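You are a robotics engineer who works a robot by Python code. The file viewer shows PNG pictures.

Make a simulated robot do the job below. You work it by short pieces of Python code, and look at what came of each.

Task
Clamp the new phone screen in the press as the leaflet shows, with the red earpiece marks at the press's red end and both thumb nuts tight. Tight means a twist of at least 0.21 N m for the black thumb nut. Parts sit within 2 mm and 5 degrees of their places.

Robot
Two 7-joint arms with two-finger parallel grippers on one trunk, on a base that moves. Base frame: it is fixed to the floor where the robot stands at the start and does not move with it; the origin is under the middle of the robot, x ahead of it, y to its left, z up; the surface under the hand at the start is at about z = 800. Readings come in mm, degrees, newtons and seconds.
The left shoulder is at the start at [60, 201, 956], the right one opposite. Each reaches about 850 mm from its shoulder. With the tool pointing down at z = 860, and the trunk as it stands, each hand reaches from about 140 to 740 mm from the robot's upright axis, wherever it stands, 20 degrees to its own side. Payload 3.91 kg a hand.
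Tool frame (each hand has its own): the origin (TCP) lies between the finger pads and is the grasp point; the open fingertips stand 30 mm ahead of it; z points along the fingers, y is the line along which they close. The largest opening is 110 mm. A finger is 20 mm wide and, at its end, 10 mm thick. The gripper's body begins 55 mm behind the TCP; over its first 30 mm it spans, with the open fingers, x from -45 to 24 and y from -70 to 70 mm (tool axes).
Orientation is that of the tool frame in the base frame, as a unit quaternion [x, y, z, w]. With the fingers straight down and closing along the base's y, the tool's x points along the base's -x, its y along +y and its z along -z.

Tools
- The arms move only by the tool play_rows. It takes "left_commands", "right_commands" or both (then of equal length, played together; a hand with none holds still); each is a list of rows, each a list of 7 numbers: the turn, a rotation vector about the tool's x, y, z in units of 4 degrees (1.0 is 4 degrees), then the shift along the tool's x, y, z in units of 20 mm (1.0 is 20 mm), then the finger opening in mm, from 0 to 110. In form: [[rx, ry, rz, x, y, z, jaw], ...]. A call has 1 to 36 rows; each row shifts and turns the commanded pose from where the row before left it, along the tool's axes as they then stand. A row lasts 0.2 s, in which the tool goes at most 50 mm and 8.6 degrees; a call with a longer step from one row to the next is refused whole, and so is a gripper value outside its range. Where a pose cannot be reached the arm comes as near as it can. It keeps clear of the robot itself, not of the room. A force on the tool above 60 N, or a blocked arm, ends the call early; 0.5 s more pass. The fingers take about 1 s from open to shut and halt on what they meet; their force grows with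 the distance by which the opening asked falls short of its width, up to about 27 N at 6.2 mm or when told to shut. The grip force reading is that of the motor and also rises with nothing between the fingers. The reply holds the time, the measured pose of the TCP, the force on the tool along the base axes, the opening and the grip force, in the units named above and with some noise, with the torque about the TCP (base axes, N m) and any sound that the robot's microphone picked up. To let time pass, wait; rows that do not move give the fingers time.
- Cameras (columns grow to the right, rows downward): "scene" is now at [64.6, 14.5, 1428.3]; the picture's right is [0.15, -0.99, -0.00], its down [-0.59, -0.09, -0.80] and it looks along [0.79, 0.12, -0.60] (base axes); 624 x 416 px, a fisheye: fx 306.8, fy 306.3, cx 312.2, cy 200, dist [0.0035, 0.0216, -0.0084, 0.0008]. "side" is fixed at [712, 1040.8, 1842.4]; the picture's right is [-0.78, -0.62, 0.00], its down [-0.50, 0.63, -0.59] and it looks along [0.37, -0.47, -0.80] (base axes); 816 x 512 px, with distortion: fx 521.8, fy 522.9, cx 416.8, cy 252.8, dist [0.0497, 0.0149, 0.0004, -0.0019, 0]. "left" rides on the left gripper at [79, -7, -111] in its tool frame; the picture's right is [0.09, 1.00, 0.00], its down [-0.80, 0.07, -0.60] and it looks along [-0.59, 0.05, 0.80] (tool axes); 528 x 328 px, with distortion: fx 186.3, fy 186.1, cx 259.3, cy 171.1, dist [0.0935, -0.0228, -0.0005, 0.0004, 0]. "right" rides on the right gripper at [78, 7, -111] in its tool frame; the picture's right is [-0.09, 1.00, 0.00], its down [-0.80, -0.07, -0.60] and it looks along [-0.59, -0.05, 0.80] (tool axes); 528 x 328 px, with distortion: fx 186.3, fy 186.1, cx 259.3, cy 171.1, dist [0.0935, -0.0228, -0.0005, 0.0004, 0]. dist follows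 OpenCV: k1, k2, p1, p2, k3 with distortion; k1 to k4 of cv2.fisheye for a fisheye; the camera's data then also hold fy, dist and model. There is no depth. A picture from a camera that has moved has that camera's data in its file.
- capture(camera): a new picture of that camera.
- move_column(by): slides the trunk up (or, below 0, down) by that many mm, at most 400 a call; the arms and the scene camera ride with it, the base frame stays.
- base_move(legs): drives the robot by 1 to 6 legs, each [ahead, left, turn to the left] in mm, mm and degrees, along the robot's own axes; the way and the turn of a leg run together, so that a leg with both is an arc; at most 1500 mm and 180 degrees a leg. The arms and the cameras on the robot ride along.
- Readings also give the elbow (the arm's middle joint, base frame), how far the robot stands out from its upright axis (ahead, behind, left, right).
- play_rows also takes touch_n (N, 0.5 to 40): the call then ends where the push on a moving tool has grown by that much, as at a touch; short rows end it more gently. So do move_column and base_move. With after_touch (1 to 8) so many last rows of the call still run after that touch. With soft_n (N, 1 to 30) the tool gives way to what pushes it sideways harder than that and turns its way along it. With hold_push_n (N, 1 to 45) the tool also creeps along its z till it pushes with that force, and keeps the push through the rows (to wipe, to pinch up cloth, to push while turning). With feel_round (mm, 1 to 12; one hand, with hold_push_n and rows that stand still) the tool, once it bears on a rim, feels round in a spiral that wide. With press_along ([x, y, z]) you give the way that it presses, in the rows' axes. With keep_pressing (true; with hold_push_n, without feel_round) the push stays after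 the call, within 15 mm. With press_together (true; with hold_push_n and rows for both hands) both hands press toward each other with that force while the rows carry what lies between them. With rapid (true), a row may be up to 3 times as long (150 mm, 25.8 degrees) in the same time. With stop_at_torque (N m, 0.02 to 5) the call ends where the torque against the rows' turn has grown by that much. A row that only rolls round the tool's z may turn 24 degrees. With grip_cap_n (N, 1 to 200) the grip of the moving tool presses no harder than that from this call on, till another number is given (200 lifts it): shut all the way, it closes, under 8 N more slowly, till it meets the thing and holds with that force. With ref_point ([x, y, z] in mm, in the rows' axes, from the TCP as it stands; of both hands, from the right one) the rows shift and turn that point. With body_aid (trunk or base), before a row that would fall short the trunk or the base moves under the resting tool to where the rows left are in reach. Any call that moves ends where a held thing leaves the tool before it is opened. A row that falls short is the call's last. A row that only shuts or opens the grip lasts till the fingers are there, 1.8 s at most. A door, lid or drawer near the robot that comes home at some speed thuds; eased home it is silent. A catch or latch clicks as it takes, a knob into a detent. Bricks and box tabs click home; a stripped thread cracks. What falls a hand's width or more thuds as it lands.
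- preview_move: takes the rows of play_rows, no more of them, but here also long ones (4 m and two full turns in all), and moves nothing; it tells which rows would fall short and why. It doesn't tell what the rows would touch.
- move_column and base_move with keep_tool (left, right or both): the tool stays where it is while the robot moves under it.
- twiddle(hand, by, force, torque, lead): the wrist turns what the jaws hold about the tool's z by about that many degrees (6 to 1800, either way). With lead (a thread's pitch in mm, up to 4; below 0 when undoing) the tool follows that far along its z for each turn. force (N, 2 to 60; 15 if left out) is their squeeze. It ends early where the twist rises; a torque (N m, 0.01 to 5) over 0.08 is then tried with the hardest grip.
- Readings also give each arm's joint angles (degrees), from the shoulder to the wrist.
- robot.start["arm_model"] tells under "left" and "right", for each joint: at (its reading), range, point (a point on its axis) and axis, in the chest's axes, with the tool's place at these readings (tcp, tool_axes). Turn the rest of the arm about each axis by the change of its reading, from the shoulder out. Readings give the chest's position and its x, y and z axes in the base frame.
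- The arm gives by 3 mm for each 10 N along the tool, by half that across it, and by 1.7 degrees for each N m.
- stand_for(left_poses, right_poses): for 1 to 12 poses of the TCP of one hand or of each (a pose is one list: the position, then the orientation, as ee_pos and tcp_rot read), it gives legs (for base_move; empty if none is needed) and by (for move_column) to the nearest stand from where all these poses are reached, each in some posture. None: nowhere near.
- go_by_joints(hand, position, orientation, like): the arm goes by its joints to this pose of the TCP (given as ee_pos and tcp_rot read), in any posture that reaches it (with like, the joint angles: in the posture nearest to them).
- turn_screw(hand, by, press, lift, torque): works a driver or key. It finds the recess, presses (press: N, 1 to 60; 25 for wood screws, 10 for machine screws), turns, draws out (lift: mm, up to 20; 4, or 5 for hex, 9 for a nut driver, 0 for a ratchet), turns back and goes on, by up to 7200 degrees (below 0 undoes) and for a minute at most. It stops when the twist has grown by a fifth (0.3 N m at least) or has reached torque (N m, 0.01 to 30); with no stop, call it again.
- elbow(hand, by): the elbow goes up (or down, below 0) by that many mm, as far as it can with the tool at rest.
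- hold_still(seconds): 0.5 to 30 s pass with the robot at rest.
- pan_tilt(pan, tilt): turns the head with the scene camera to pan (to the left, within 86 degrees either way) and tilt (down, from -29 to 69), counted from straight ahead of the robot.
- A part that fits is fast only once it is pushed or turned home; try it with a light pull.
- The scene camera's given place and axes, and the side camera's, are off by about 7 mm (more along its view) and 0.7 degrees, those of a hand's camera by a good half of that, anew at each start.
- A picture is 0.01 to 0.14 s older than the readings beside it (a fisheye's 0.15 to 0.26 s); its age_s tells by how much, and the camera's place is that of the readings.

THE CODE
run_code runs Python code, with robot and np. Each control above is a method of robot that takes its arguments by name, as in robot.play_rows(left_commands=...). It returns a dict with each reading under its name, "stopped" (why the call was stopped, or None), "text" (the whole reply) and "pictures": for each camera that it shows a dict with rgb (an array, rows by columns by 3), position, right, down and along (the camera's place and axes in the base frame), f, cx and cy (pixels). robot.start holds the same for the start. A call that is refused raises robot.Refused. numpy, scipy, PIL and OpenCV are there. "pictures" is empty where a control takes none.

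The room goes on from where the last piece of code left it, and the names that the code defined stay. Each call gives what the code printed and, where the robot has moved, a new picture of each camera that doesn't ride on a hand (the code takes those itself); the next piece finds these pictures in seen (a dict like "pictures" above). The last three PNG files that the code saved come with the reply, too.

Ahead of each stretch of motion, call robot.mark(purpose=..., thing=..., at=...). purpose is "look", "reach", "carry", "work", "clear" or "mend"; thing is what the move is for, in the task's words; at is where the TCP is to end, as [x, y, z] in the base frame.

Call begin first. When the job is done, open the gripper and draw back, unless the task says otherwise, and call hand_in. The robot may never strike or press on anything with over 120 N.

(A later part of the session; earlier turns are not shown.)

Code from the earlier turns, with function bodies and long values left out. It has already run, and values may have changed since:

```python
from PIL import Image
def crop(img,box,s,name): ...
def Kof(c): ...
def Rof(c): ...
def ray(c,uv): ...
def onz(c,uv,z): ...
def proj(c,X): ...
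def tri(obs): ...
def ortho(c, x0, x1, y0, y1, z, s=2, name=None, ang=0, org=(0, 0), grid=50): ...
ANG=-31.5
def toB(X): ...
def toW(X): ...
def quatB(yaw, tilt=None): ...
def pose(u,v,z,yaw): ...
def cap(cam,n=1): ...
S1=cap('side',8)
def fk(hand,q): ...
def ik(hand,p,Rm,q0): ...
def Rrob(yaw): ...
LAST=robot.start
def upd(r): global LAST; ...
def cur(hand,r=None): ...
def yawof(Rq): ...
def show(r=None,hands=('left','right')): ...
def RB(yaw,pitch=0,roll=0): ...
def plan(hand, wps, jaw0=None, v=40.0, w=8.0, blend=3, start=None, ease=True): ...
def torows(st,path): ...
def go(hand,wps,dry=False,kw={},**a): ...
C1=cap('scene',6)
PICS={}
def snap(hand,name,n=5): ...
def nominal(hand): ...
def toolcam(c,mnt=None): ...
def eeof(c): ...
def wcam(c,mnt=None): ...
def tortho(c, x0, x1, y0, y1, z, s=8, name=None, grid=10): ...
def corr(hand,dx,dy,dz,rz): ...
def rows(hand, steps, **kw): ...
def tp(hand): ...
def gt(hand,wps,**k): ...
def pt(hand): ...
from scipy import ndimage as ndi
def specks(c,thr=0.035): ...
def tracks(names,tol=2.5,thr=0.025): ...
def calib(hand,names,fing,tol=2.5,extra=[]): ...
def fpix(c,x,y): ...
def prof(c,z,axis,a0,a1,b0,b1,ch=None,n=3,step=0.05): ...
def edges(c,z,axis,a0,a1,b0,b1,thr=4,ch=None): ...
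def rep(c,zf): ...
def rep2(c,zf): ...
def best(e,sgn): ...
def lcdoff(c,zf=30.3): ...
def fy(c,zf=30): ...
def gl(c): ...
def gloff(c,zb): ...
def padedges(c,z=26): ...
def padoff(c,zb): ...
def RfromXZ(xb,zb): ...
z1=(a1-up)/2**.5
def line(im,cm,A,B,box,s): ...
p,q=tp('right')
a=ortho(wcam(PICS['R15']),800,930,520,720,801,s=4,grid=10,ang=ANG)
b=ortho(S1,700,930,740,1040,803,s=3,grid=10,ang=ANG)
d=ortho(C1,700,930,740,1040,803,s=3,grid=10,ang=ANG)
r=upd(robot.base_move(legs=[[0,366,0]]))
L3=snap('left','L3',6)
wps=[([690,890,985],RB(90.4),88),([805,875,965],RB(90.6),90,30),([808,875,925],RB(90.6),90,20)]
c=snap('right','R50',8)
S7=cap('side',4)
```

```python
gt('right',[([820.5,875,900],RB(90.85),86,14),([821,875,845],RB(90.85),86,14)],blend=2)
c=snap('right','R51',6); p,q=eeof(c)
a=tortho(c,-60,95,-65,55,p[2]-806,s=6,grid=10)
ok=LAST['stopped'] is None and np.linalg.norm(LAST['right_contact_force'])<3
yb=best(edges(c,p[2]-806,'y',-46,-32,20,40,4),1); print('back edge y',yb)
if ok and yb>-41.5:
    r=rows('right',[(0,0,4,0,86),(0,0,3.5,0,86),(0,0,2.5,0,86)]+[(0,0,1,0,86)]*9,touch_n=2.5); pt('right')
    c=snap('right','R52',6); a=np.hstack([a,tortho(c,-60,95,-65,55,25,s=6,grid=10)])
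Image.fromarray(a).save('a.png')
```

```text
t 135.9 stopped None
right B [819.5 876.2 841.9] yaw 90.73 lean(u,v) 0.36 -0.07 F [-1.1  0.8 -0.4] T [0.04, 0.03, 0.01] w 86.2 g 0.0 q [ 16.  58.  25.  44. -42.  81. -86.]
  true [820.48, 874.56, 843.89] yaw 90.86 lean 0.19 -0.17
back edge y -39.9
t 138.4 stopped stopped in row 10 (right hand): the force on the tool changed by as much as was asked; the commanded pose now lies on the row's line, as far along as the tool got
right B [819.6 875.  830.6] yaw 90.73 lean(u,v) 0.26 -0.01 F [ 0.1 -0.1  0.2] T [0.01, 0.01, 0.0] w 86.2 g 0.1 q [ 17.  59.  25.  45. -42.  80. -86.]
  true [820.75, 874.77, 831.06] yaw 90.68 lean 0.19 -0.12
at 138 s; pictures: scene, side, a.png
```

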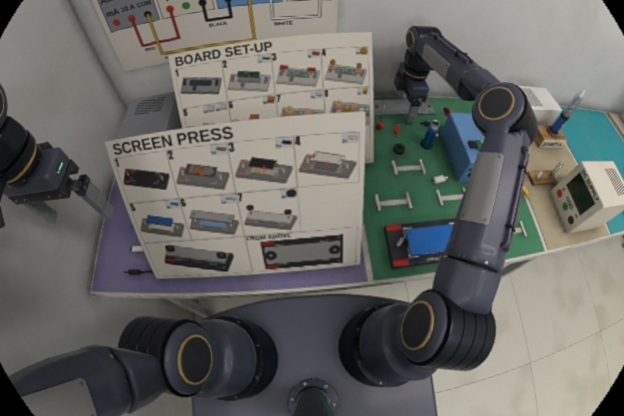

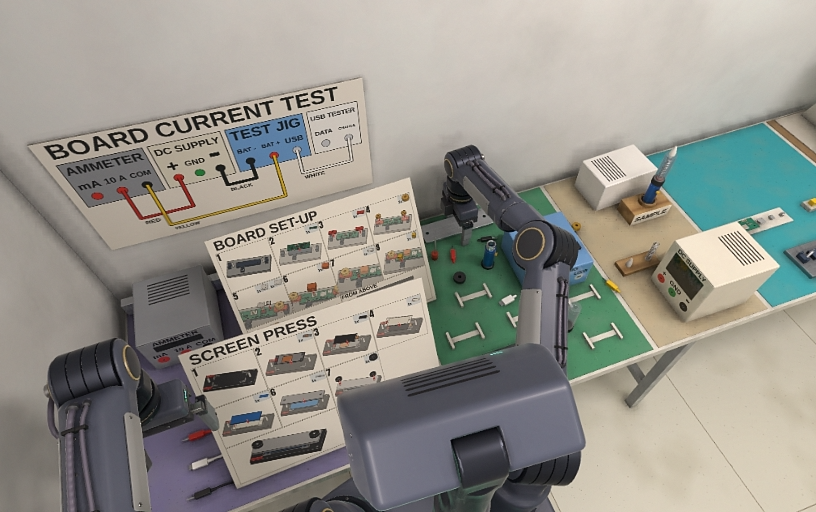

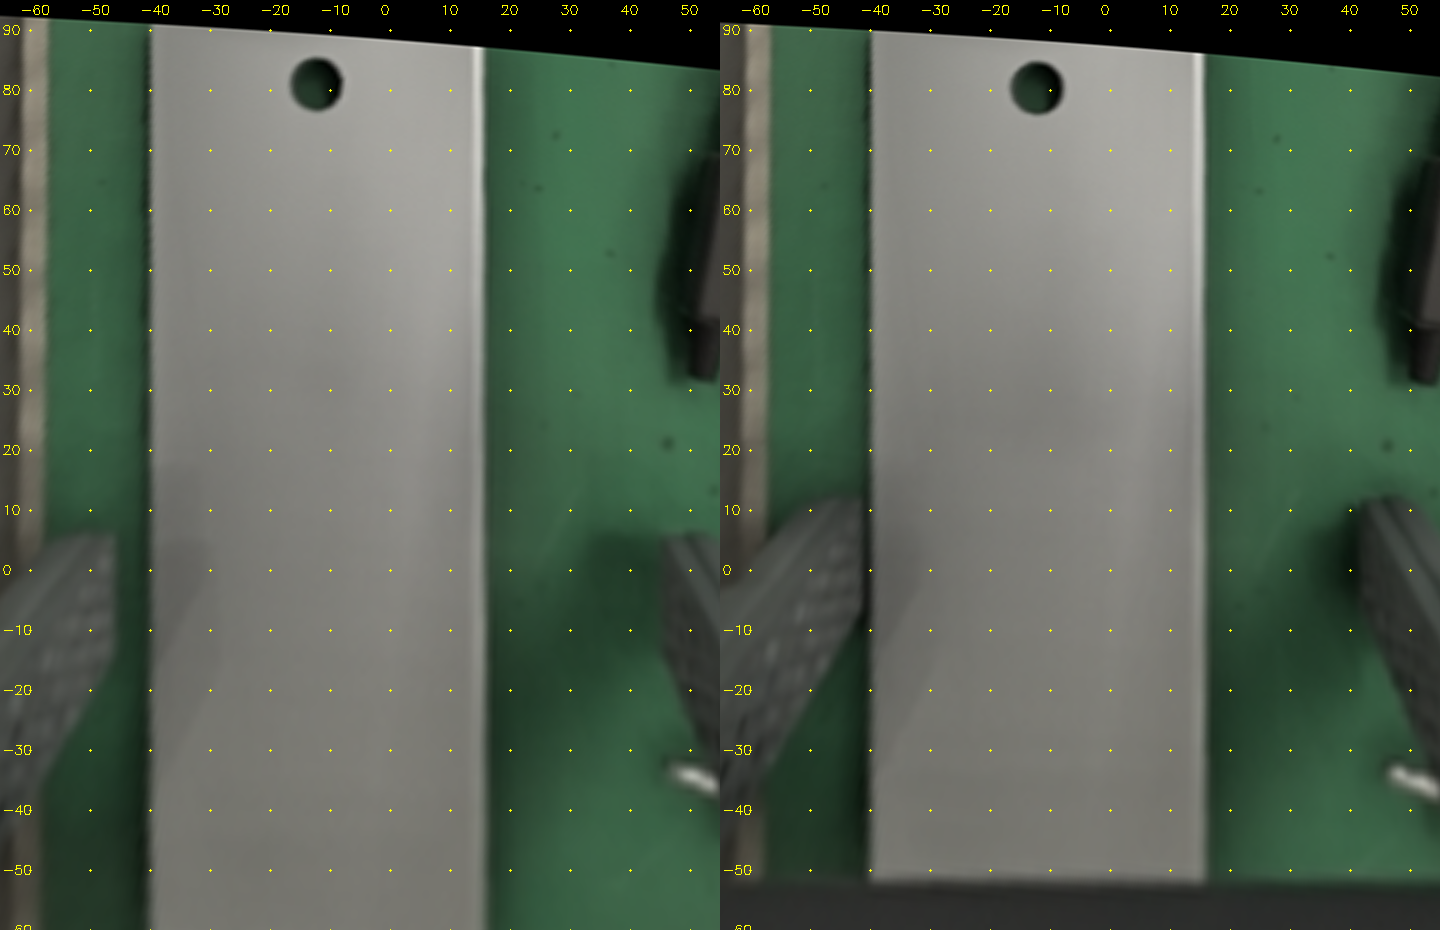

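```python
r=rows('right',[(0,0,0,0,78),(0,0,0,0,70),(0,0,0,0,62),(0,0,0,0,0)],grip_cap_n=22); pt('right')
c=snap('right','R53',6); a=tortho(c,-55,92,-45,45,25,s=7,grid=10)
def hole(c,z,x0=80,y0=0):
    im=tortho(c,x0-8,x0+8,y0-8,y0+8,z,s=10,grid=0).astype(float); g=im.mean(2); m=g<(g.min()+np.median(g))/2
    ys,xs=np.nonzero(m); return round(x0+8-ys.mean()/10,2),round(y0-8+xs.mean()/10,2),round(2*np.sqrt(m.sum()/np.pi)/10,2)
print(hole(c,25))
if 54<LAST['right_gripper_width']<59:
    robot.mark(purpose='carry',thing='press plate',at=list(toW([428,913,858])))
    gt('right',[([819,875,850],None,0,8),([815,875,975],RB(90.5),0,28),([600,878,975],RB(90.3),0,36),([440,908,965],RB(90.2),0,32),([427,912.5,940],RB(90.2),0,18),([427,912.5,892],RB(90.2),0,14)])
    c=snap('right','R54',8); a=np.hstack([a,tortho(c,-55,92,-45,45,25,s=7,grid=10)])
    crop(c['rgb'],(130,0,400,210),5,'b.png')
Image.fromarray(a).save('a.png')
```

```text
t 140.4 stopped None
right B [821.2 875.4 829.3] yaw 90.83 lean(u,v) 0.05 -0.16 F [ 0.6 -0.4  0.2] T [-0.01, -0.05, 0.03] w 55.7 g 20.6 q [ 17.  59.  25.  44. -42.  80. -86.]
  true [822.45, 874.75, 831.36] yaw 90.85 lean 0.14 -0.11
(np.float64(81.54), np.float64(-0.01), np.float64(9.16))
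t 146.0 stopped None
right B [423.9 912.6 889.5] yaw 90.17 lean(u,v) 0.10 -0.06 F [ 0.1 -0.5 -2.5] T [-0.04, 0.01, -0.02] w 55.7 g 21.0 q [ 34. -13.  24. 136. -18.  54. -90.]
  true [425.49, 913.99, 889.91] yaw 90.26 lean 0.24 -0.09
at 146 s; pictures: scene, side, b.png, a.png
```

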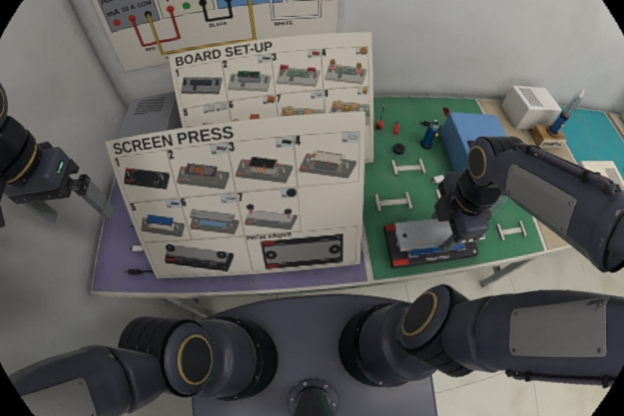

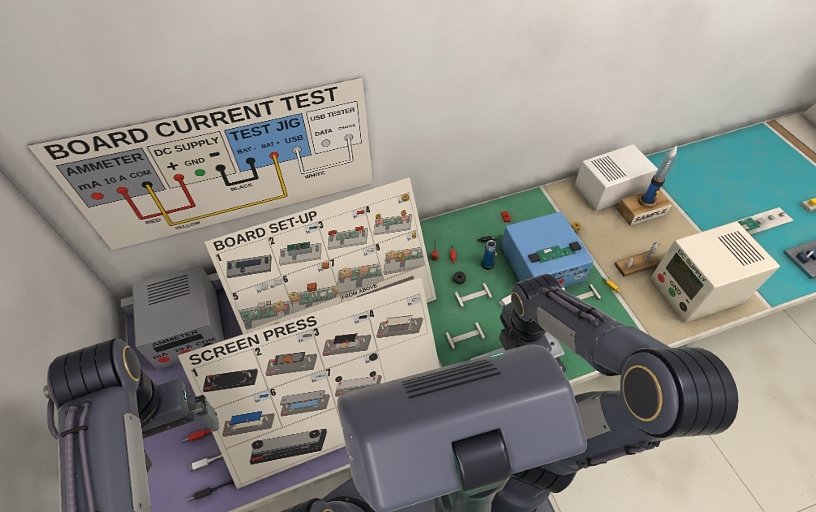

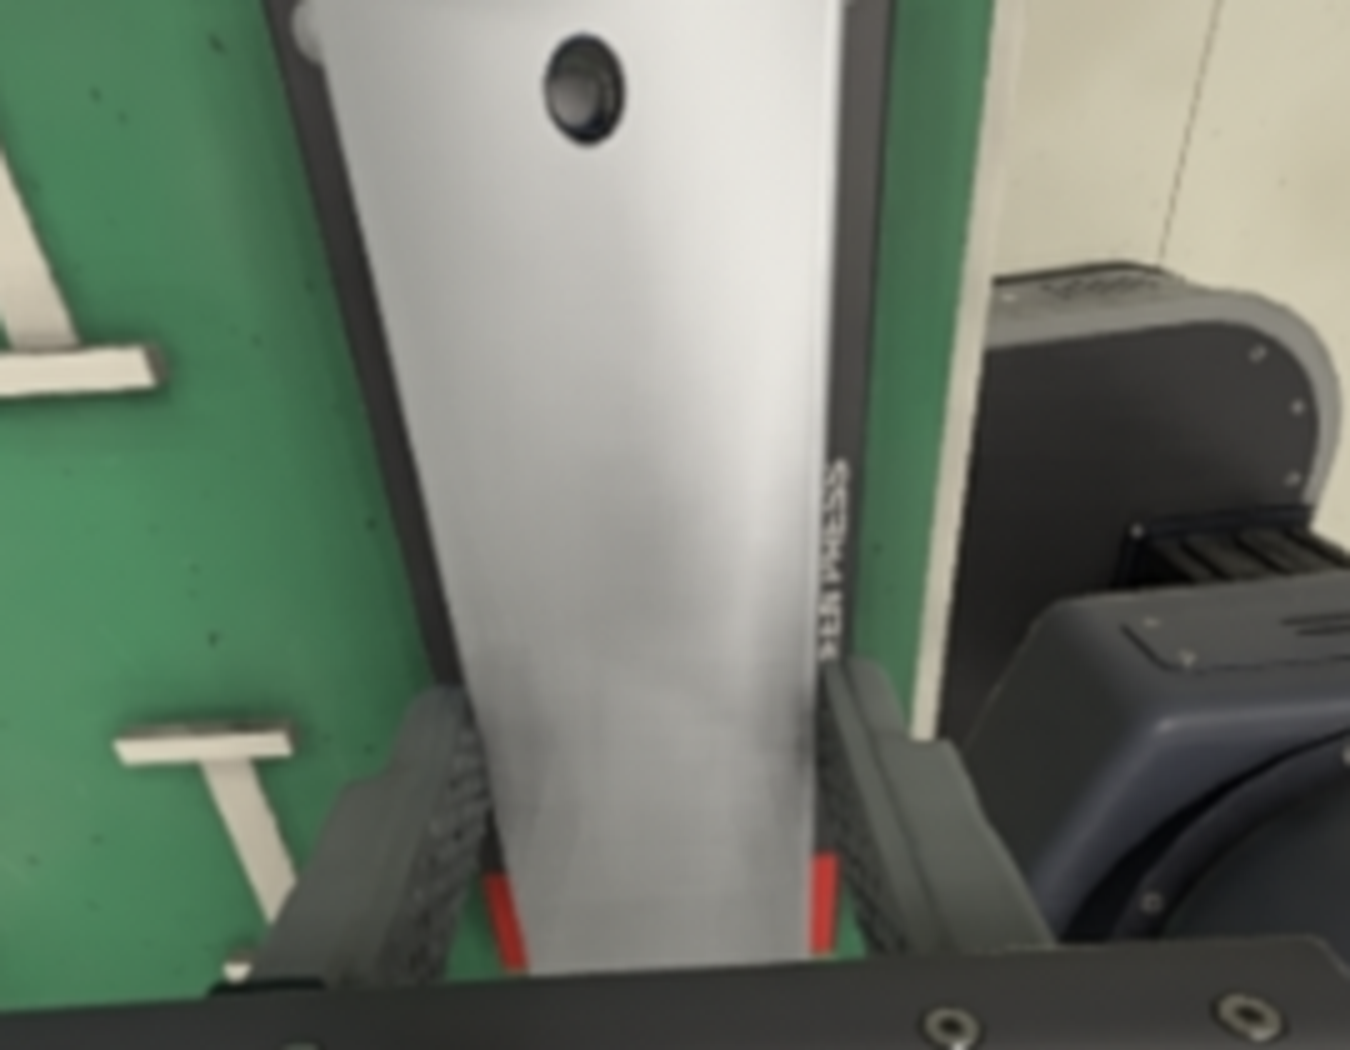

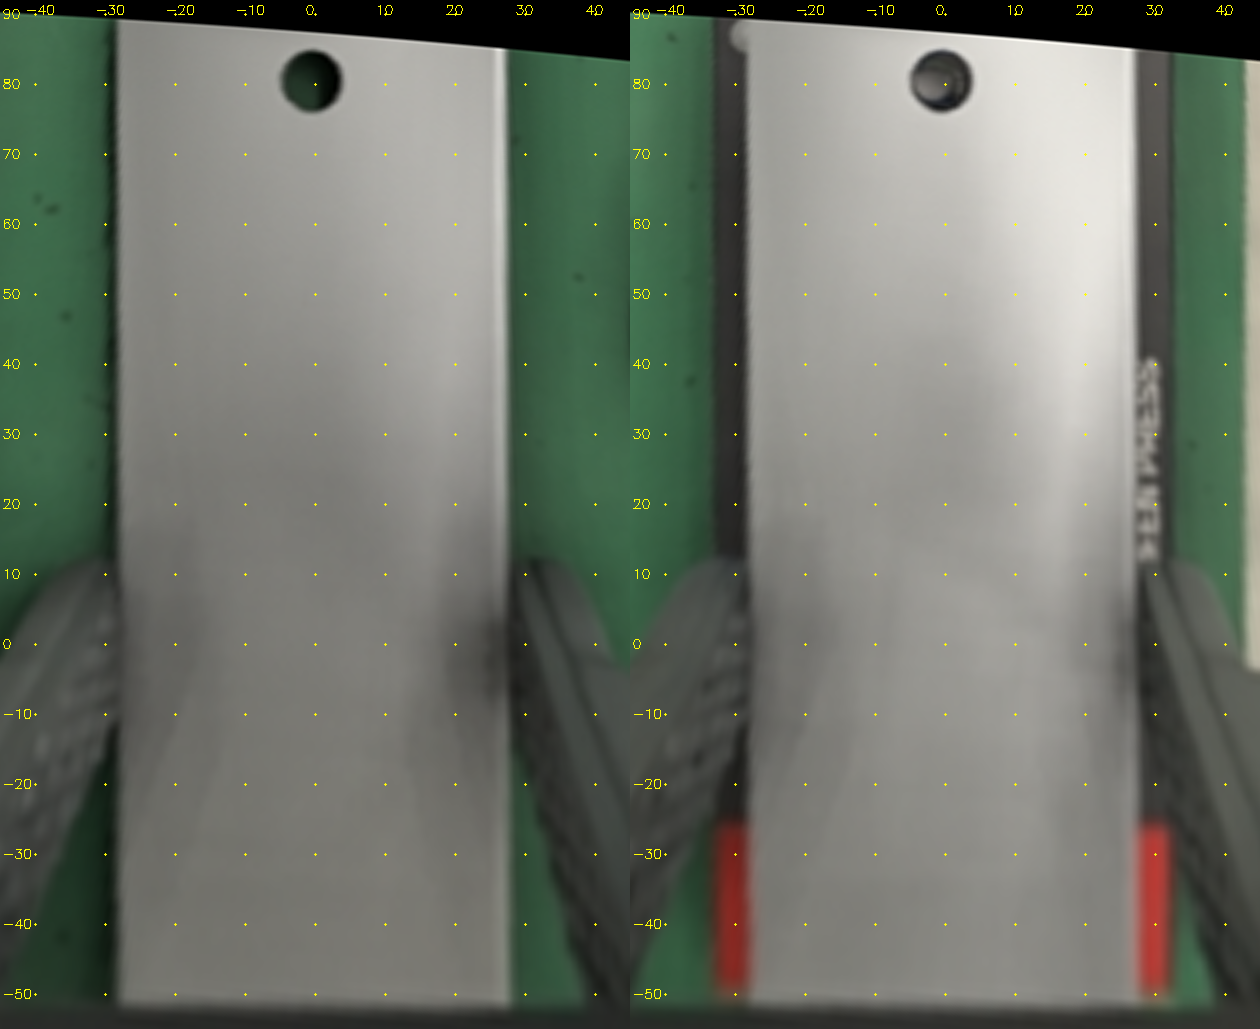

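```python
def plateoff(c,zp):
    d=dict(c); x=c['rgb'].astype(float); d['rgb']=np.repeat((x[...,1]-x[...,0])[...,None],3,2)
    out=[]
    for x0,x1 in((62,78),(30,50),(-88,-72) if zp>60 else (-62,-58)):
        l=edges(d,zp,'y',-52,-40,x0,x1,3); r_=edges(d,zp,'y',40,52,x0,x1,3)
        try: a,b=best(l,-1),best(r_,1); out.append(((x0+x1)/2,round((a+b)/2,2),round(b-a,1)))
        except Exception as e: out.append((x0,None))
    print('press (x, mid y, width)',out)
    out=[]
    for x0,x1 in((62,78),(-24,-14),(-48,-36)):
        a,b=best(edges(c,25,'y',-31,-25,x0,x1,3),1),best(edges(c,25,'y',25,31,x0,x1,3),-1); out.append(((x0+x1)/2,round((a+b)/2,2),round(b-a,1)))
    print('plate',out)
plateoff(PICS['R54'],73)
im=tortho(PICS['R54'],72,88,-9,9,25,s=45,grid=2); im=np.clip(im.astype(float)*1.6,0,255).astype(np.uint8)
b=tortho(PICS['R54'],-100,95,-55,55,73,s=720/195,grid=10)
Image.fromarray(np.hstack([im[:b.shape[0]],b[:im.shape[0]]])).save('a.png')
crop(cap('scene',6)['rgb'],(380,200,500,285),10,'b.png')
```

```text
press (x, mid y, width) [(70.0, -2.58, 89.2), (40.0, -2.58, 89.2), (-80.0, -2.73, 87.5)]
plate [(70.0, -0.55, 55.5), (-19.0, -0.25, 55.8), (-42.0, -0.15, 55.7)]
at 146 s; pictures: a.png, b.png
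```

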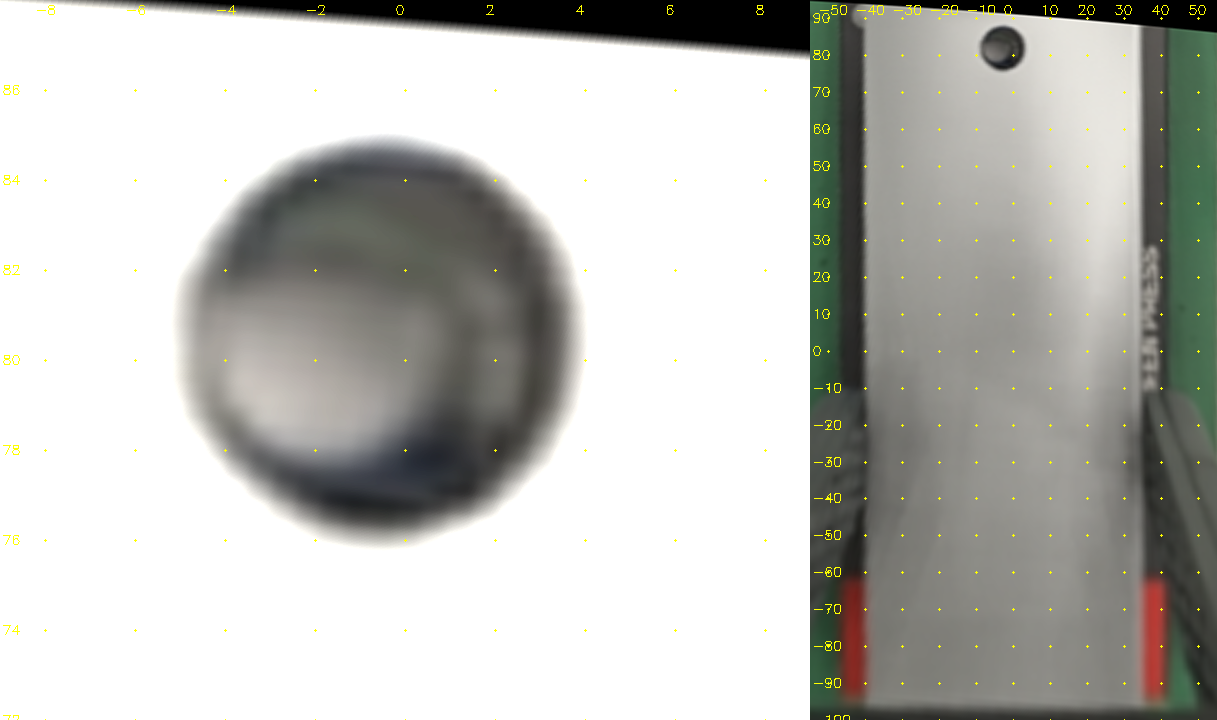

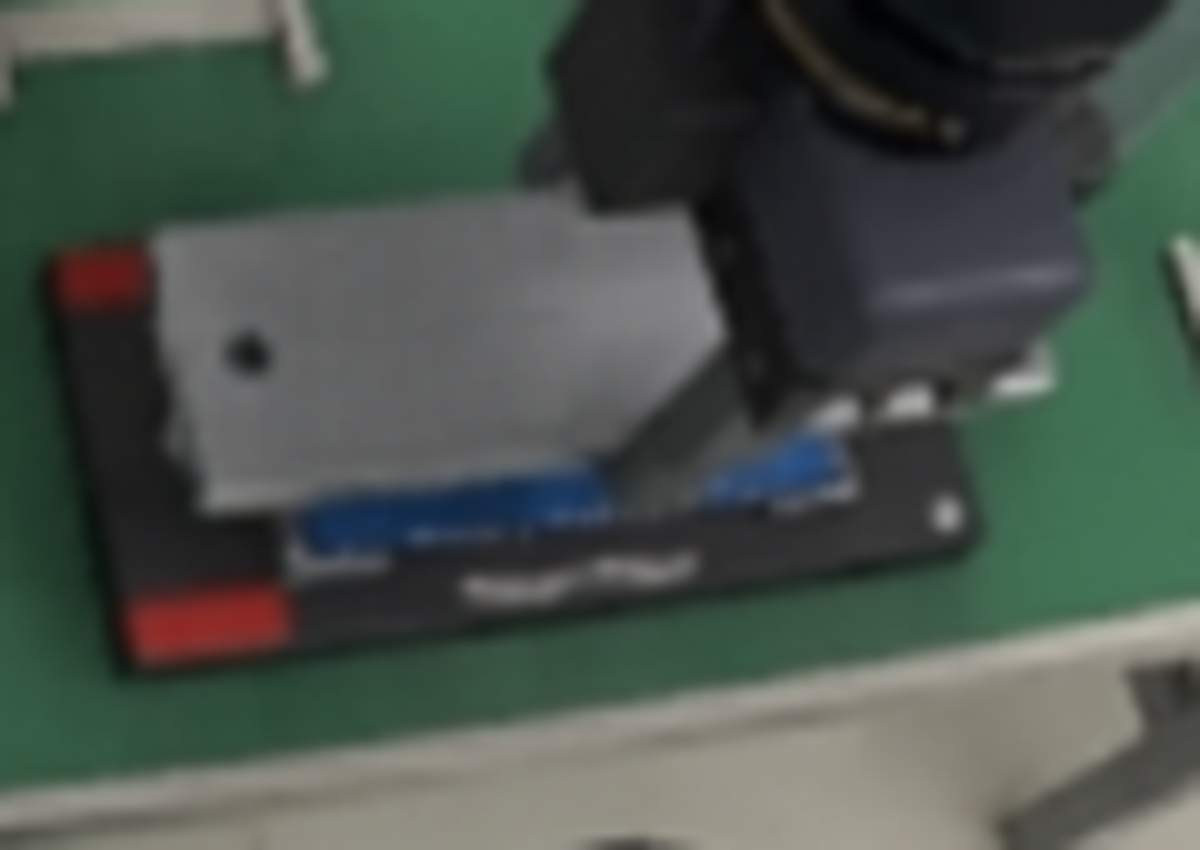

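```python
r=rows('right',[(0.07,-0.8,2.2,0.08,0)]*3,touch_n=2.5); pt('right')
c=snap('right','R55',10); plateoff(c,67)
im=tortho(c,72,88,-9,9,25,s=45,grid=2); Image.fromarray(np.clip(im.astype(float)*1.4,0,255).astype(np.uint8)).save('a.png')
```

```text
t 147.0 stopped None
right B [427.1 913.1 882.8] yaw 89.81 lean(u,v) 0.00 0.00 F [-0.3  0.7 -1.9] T [-0.02, 0.0, 0.01] w 55.7 g 21.0 q [ 35. -11.  24. 136. -19.  52. -89.]
  true [426.42, 912.74, 883.94] yaw 89.78 lean 0.21 -0.14
press (x, mid y, width) [(70.0, -1.35, 89.0), (40.0, -1.15, 89.1), (-80.0, -0.25, 87.3)]
plate [(70.0, -0.55, 55.5), (-19.0, -0.25, 55.8), (-42.0, -0.18, 55.8)]
at 147 s; pictures: scene, side, a.png
```

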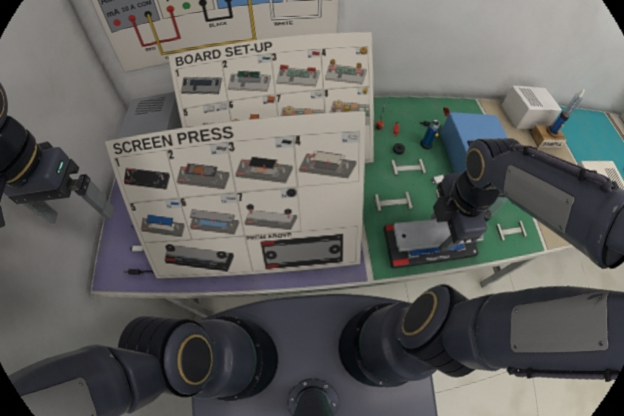

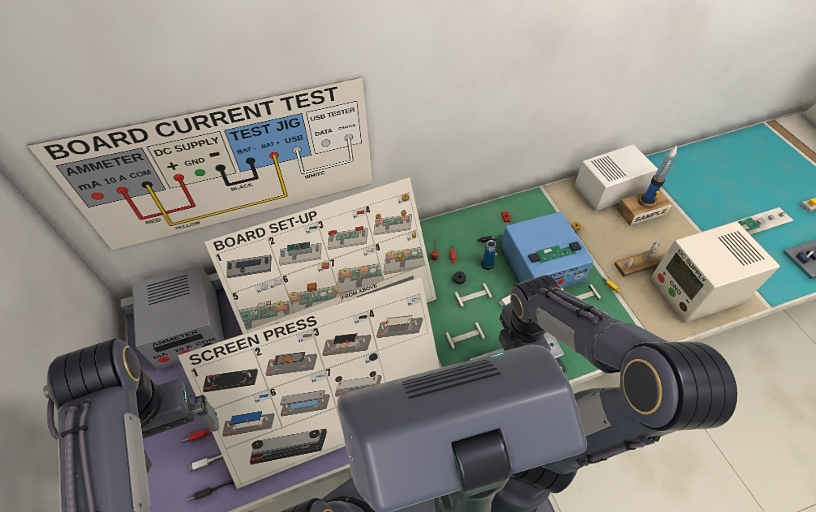

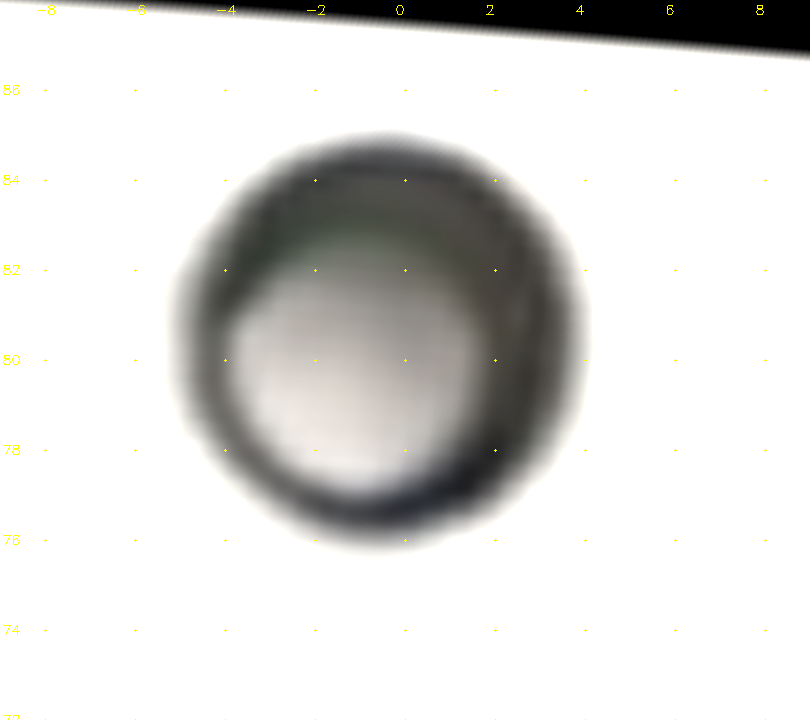

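```python
r=rows('right',[(-0.1,-0.3,0.8,-0.08,0)]*2+[(0,0,1.2,0,0)]*6+[(0,0,2.2,0,0)]*6+[(0,0,1,0,0)]*10,touch_n=4,soft_n=2); pt('right')
c=snap('right','R56',10)
crop(c['rgb'],(130,0,400,210),5,'a.png')
crop(cap('scene',6)['rgb'],(380,200,500,285),10,'b.png')
```

```text
t 152.0 stopped stopped in row 23 (right hand): the force on the tool changed by as much as was asked; the commanded pose now lies on the row's line, as far along as the tool got
right B [428.1 913.4 856.5] yaw 89.81 lean(u,v) 0.00 0.00 F [-0.4  0.2 -1.6] T [0.0, -0.01, 0.04] w 55.7 g 20.7 q [ 36.  -6.  24. 138. -24.  46. -84.]
  true [428.76, 912.39, 856.5] yaw 89.87 lean 0.17 -0.16
at 152 s; pictures: scene, side, a.png, b.png
```

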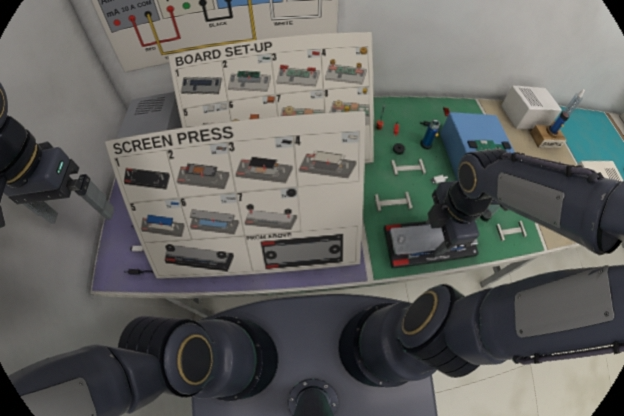

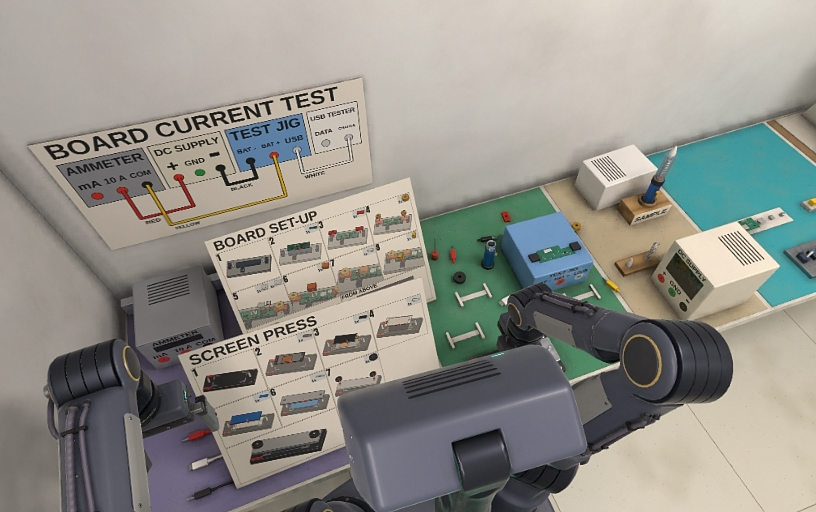

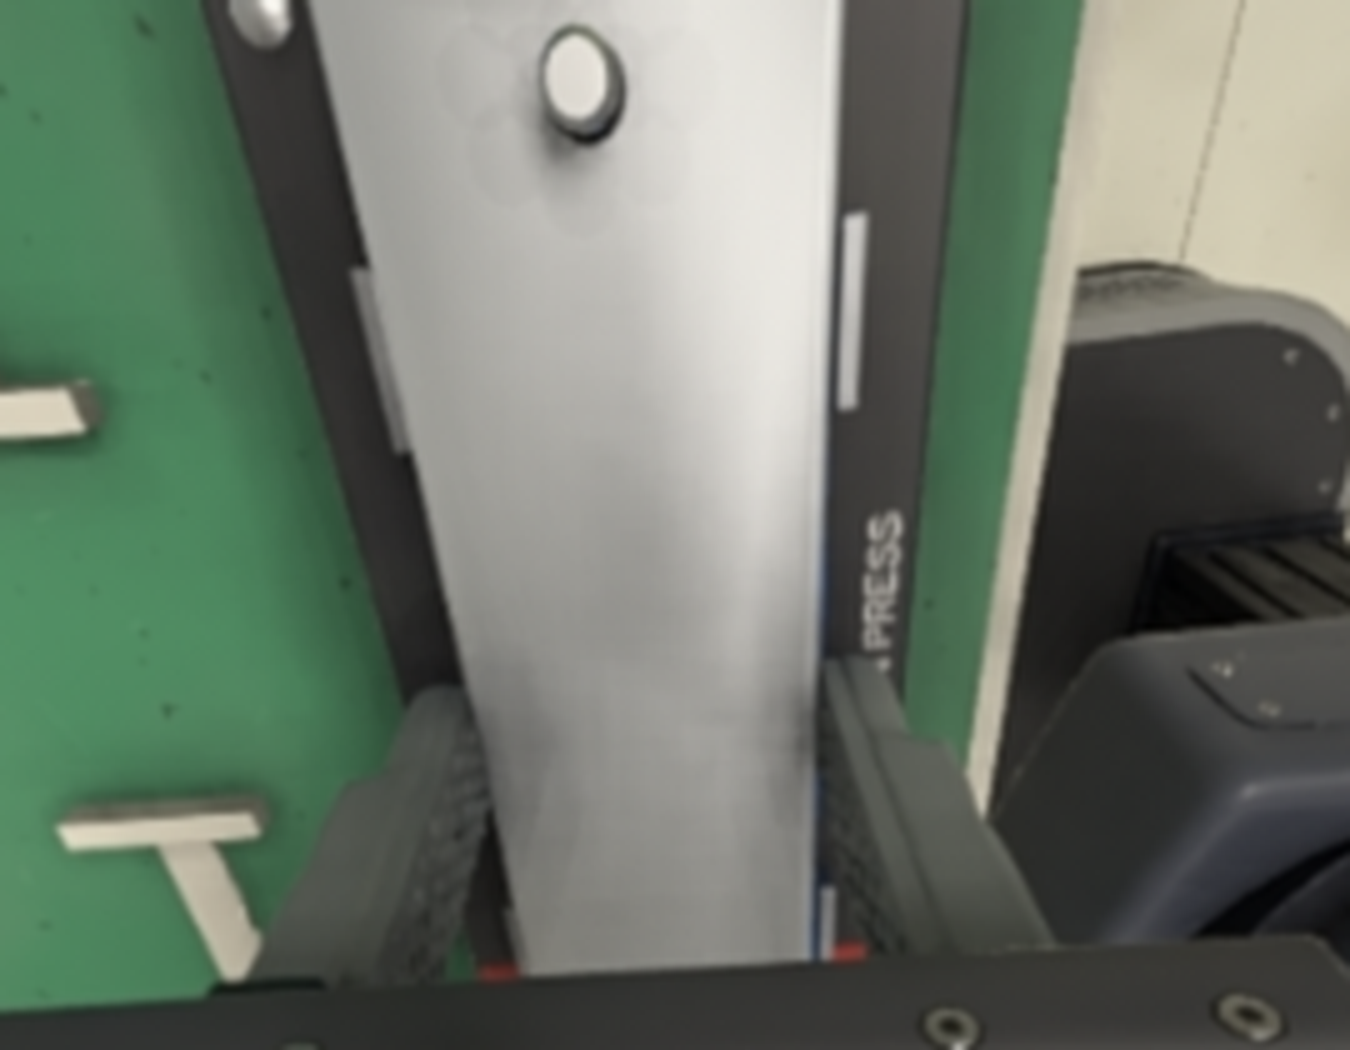

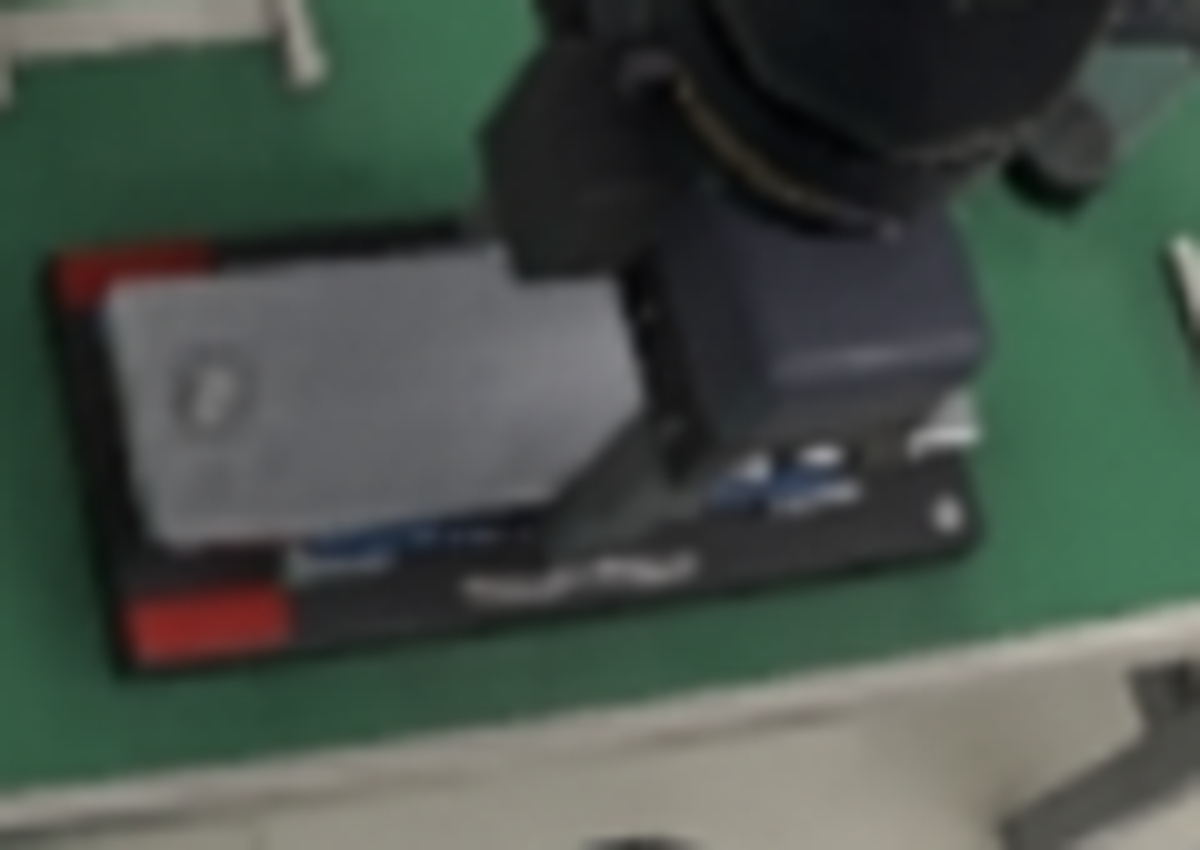

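```python
robot.mark(purpose='clear',thing='press plate',at=list(toW([428.5,912.5,900])))
r=rows('right',[(0,0,0,0,68)])
c=snap('right','R57',8)
robot.mark(purpose='reach',thing='first thumb nut',at=list(toW([678,931,833])))
gt('right',[([428.7,912.4,900],RB(89.9),68,22),([470,915,945],RB(90),58),([660,928,945],RB(90),46),([678,930,915],RB(90),44,25),([678,930,868],RB(90),42,18)])
c=snap('right','R58',8); p,q=eeof(c)
Image.fromarray(np.hstack([tortho(c,-35,35,-35,35,p[2]-812,s=12,grid=5)])).save('a.png')
ims=[np.array(Image.fromarray(PICS[k]['rgb']).crop(b).resize((600,800),Image.BICUBIC)) for k,b in (('R48',(273,158,303,198)),('R44',(322,125,358,165)),('R43',(292,85,322,118)))]
Image.fromarray(np.hstack(ims)).save('b.png')
crop(c['rgb'],(130,0,400,210),5,'c.png')
```

```text
t 152.7 stopped None
right B [428.5 913.5 856.2] yaw 89.81 lean(u,v) 0.00 0.00 F [ 0.2 -1.1 -0.5] T [-0.01, -0.03, -0.01] w 67.8 g 0.1 q [ 36.  -6.  24. 138. -24.  46. -84.]
t 156.5 stopped None
right B [676.9 930.3 866.1] yaw 89.81 lean(u,v) 0.06 0.10 F [0.1 0.2 0. ] T [0.0, -0.01, -0.01] w 42.4 g 0.1 q [ 22.  33.  28.  90. -39.  66. -69.]
  true [677.33, 929.63, 867.53] yaw 89.84 lean 0.18 -0.06
at 157 s; pictures: scene, side, a.png, b.png, c.png
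```

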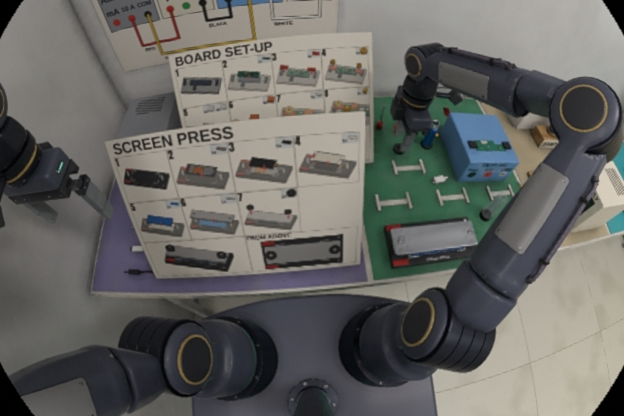

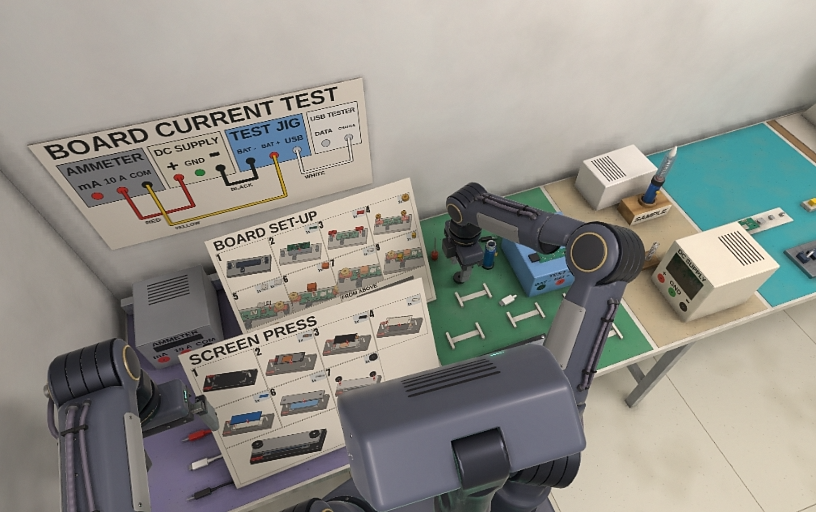

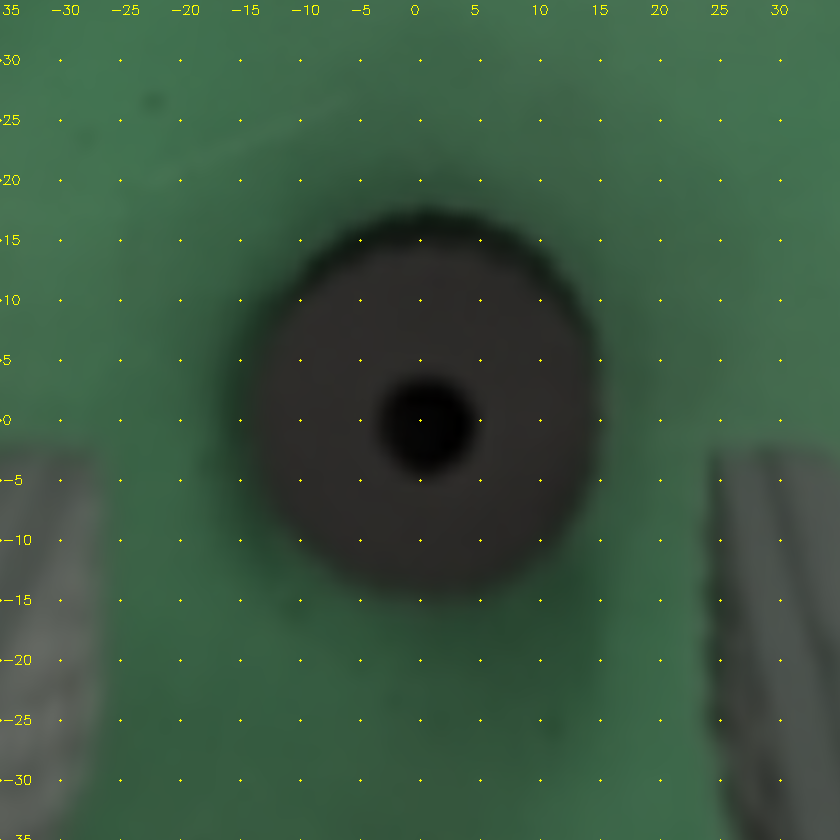

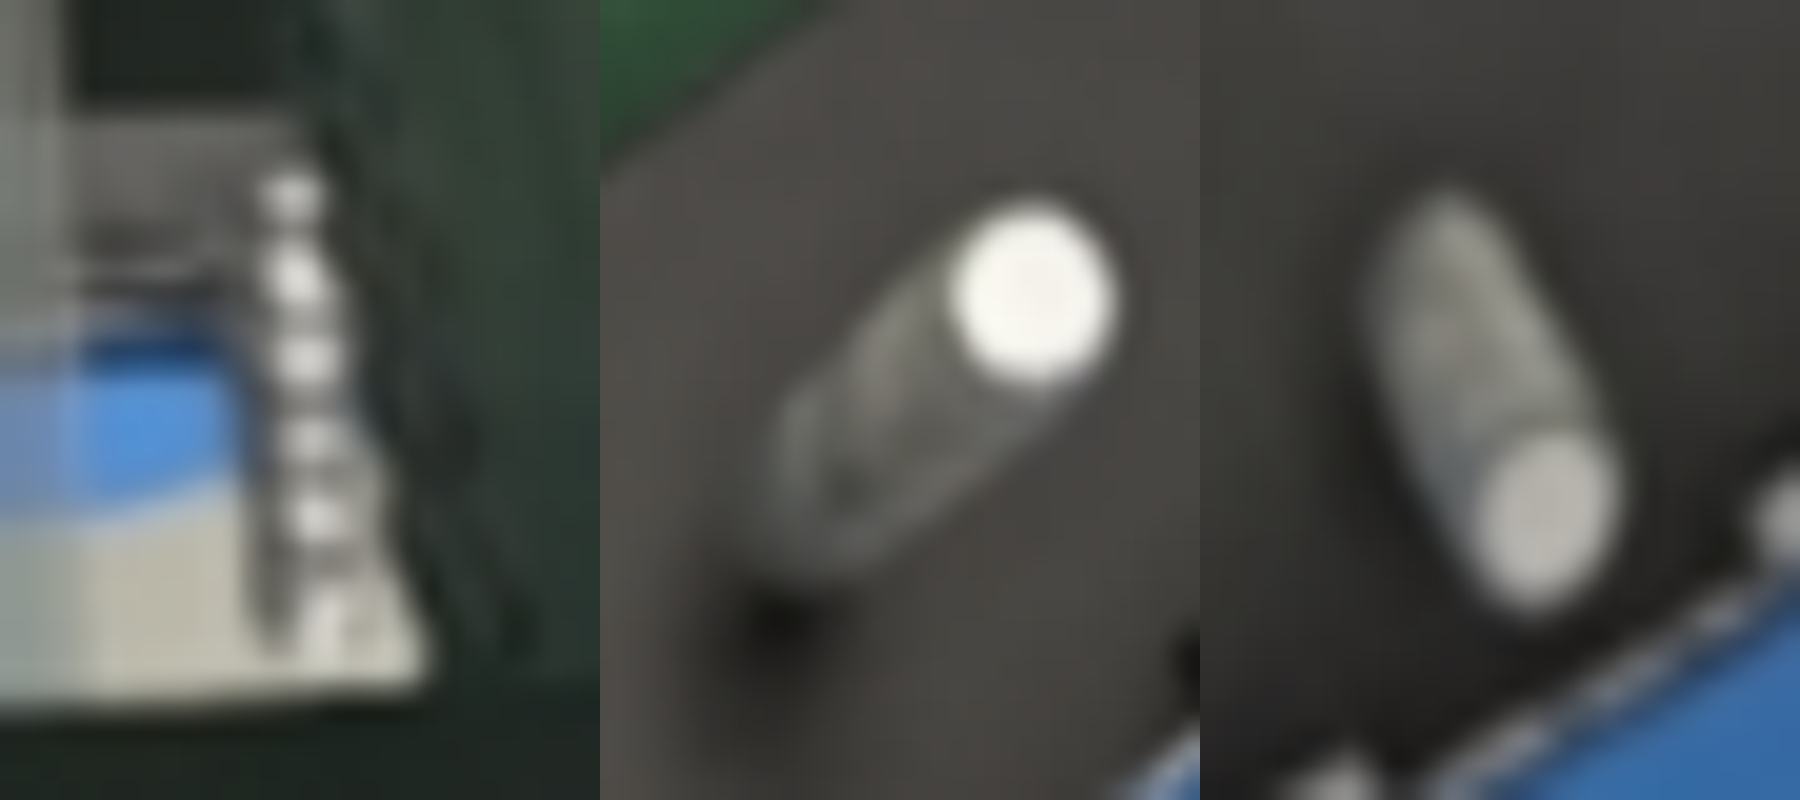

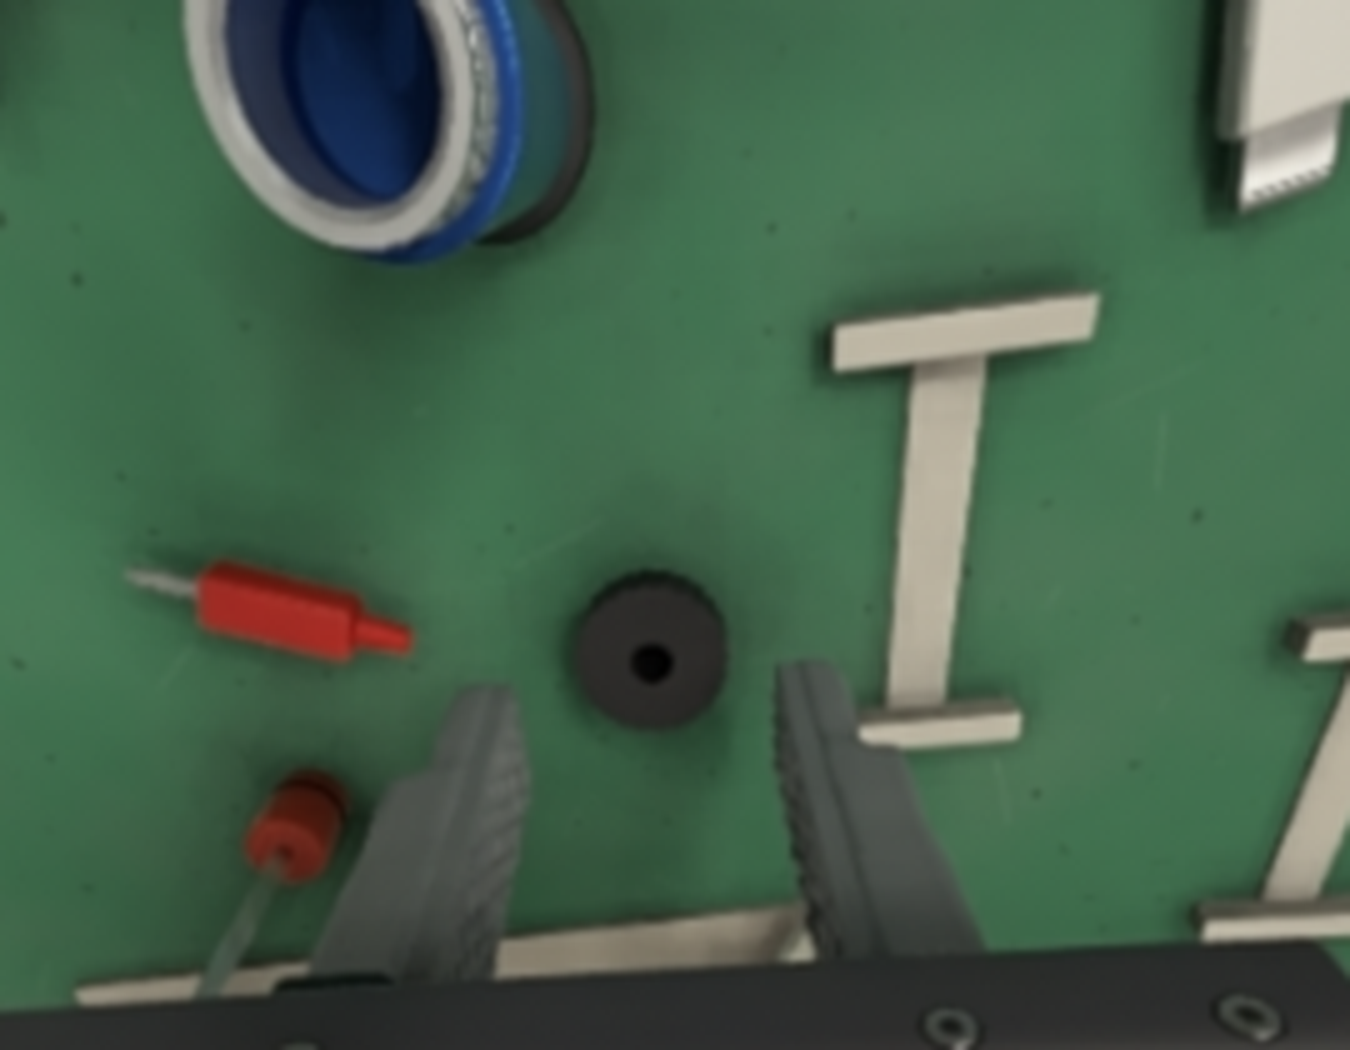

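```python
p,q=tp('right'); tgt=toB(p+q.apply([-0.75,0.5,p[2]-811])); print(tgt)
gt('right',[([tgt[0],tgt[1],845],RB(90),40,12),([tgt[0],tgt[1],833.3],RB(90),38,5)],blend=2)
c=snap('right','R59',8)
def nutc(c,z,x0=0,y0=0,rr=7):
    im=tortho(c,x0-rr,x0+rr,y0-rr,y0+rr,z,s=10,grid=0).astype(float); g=ndi.gaussian_filter(im.mean(2),3); m=g<(g.min()+np.median(g))/2
    ys,xs=np.nonzero(m); return np.round([x0+rr-ys.mean()/10,y0-rr+xs.mean()/10,2*np.sqrt(m.sum()/np.pi)/10],2)
print(nutc(c,22.3).tolist())
a=tortho(c,-25,25,-30,30,22.3,s=14,grid=5); Image.fromarray(np.clip(a*1.8,0,255).astype(np.uint8)).save('a.png')
```

```text
[677.  930.3 811. ]
t 158.7 stopped None
right B [677.3 931.8 832.1] yaw 89.81 lean(u,v) -0.20 0.11 F [ 0.4 -0.1  0.5] T [-0.01, -0.04, 0.0] w 38.2 g 0.0 q [ 22.  37.  26.  91. -41.  62. -68.]
  true [678.06, 931.11, 834.31] yaw 89.90 lean -0.23 -0.12
[0.25, 0.98, 7.7]
at 159 s; pictures: scene, side, a.png
```

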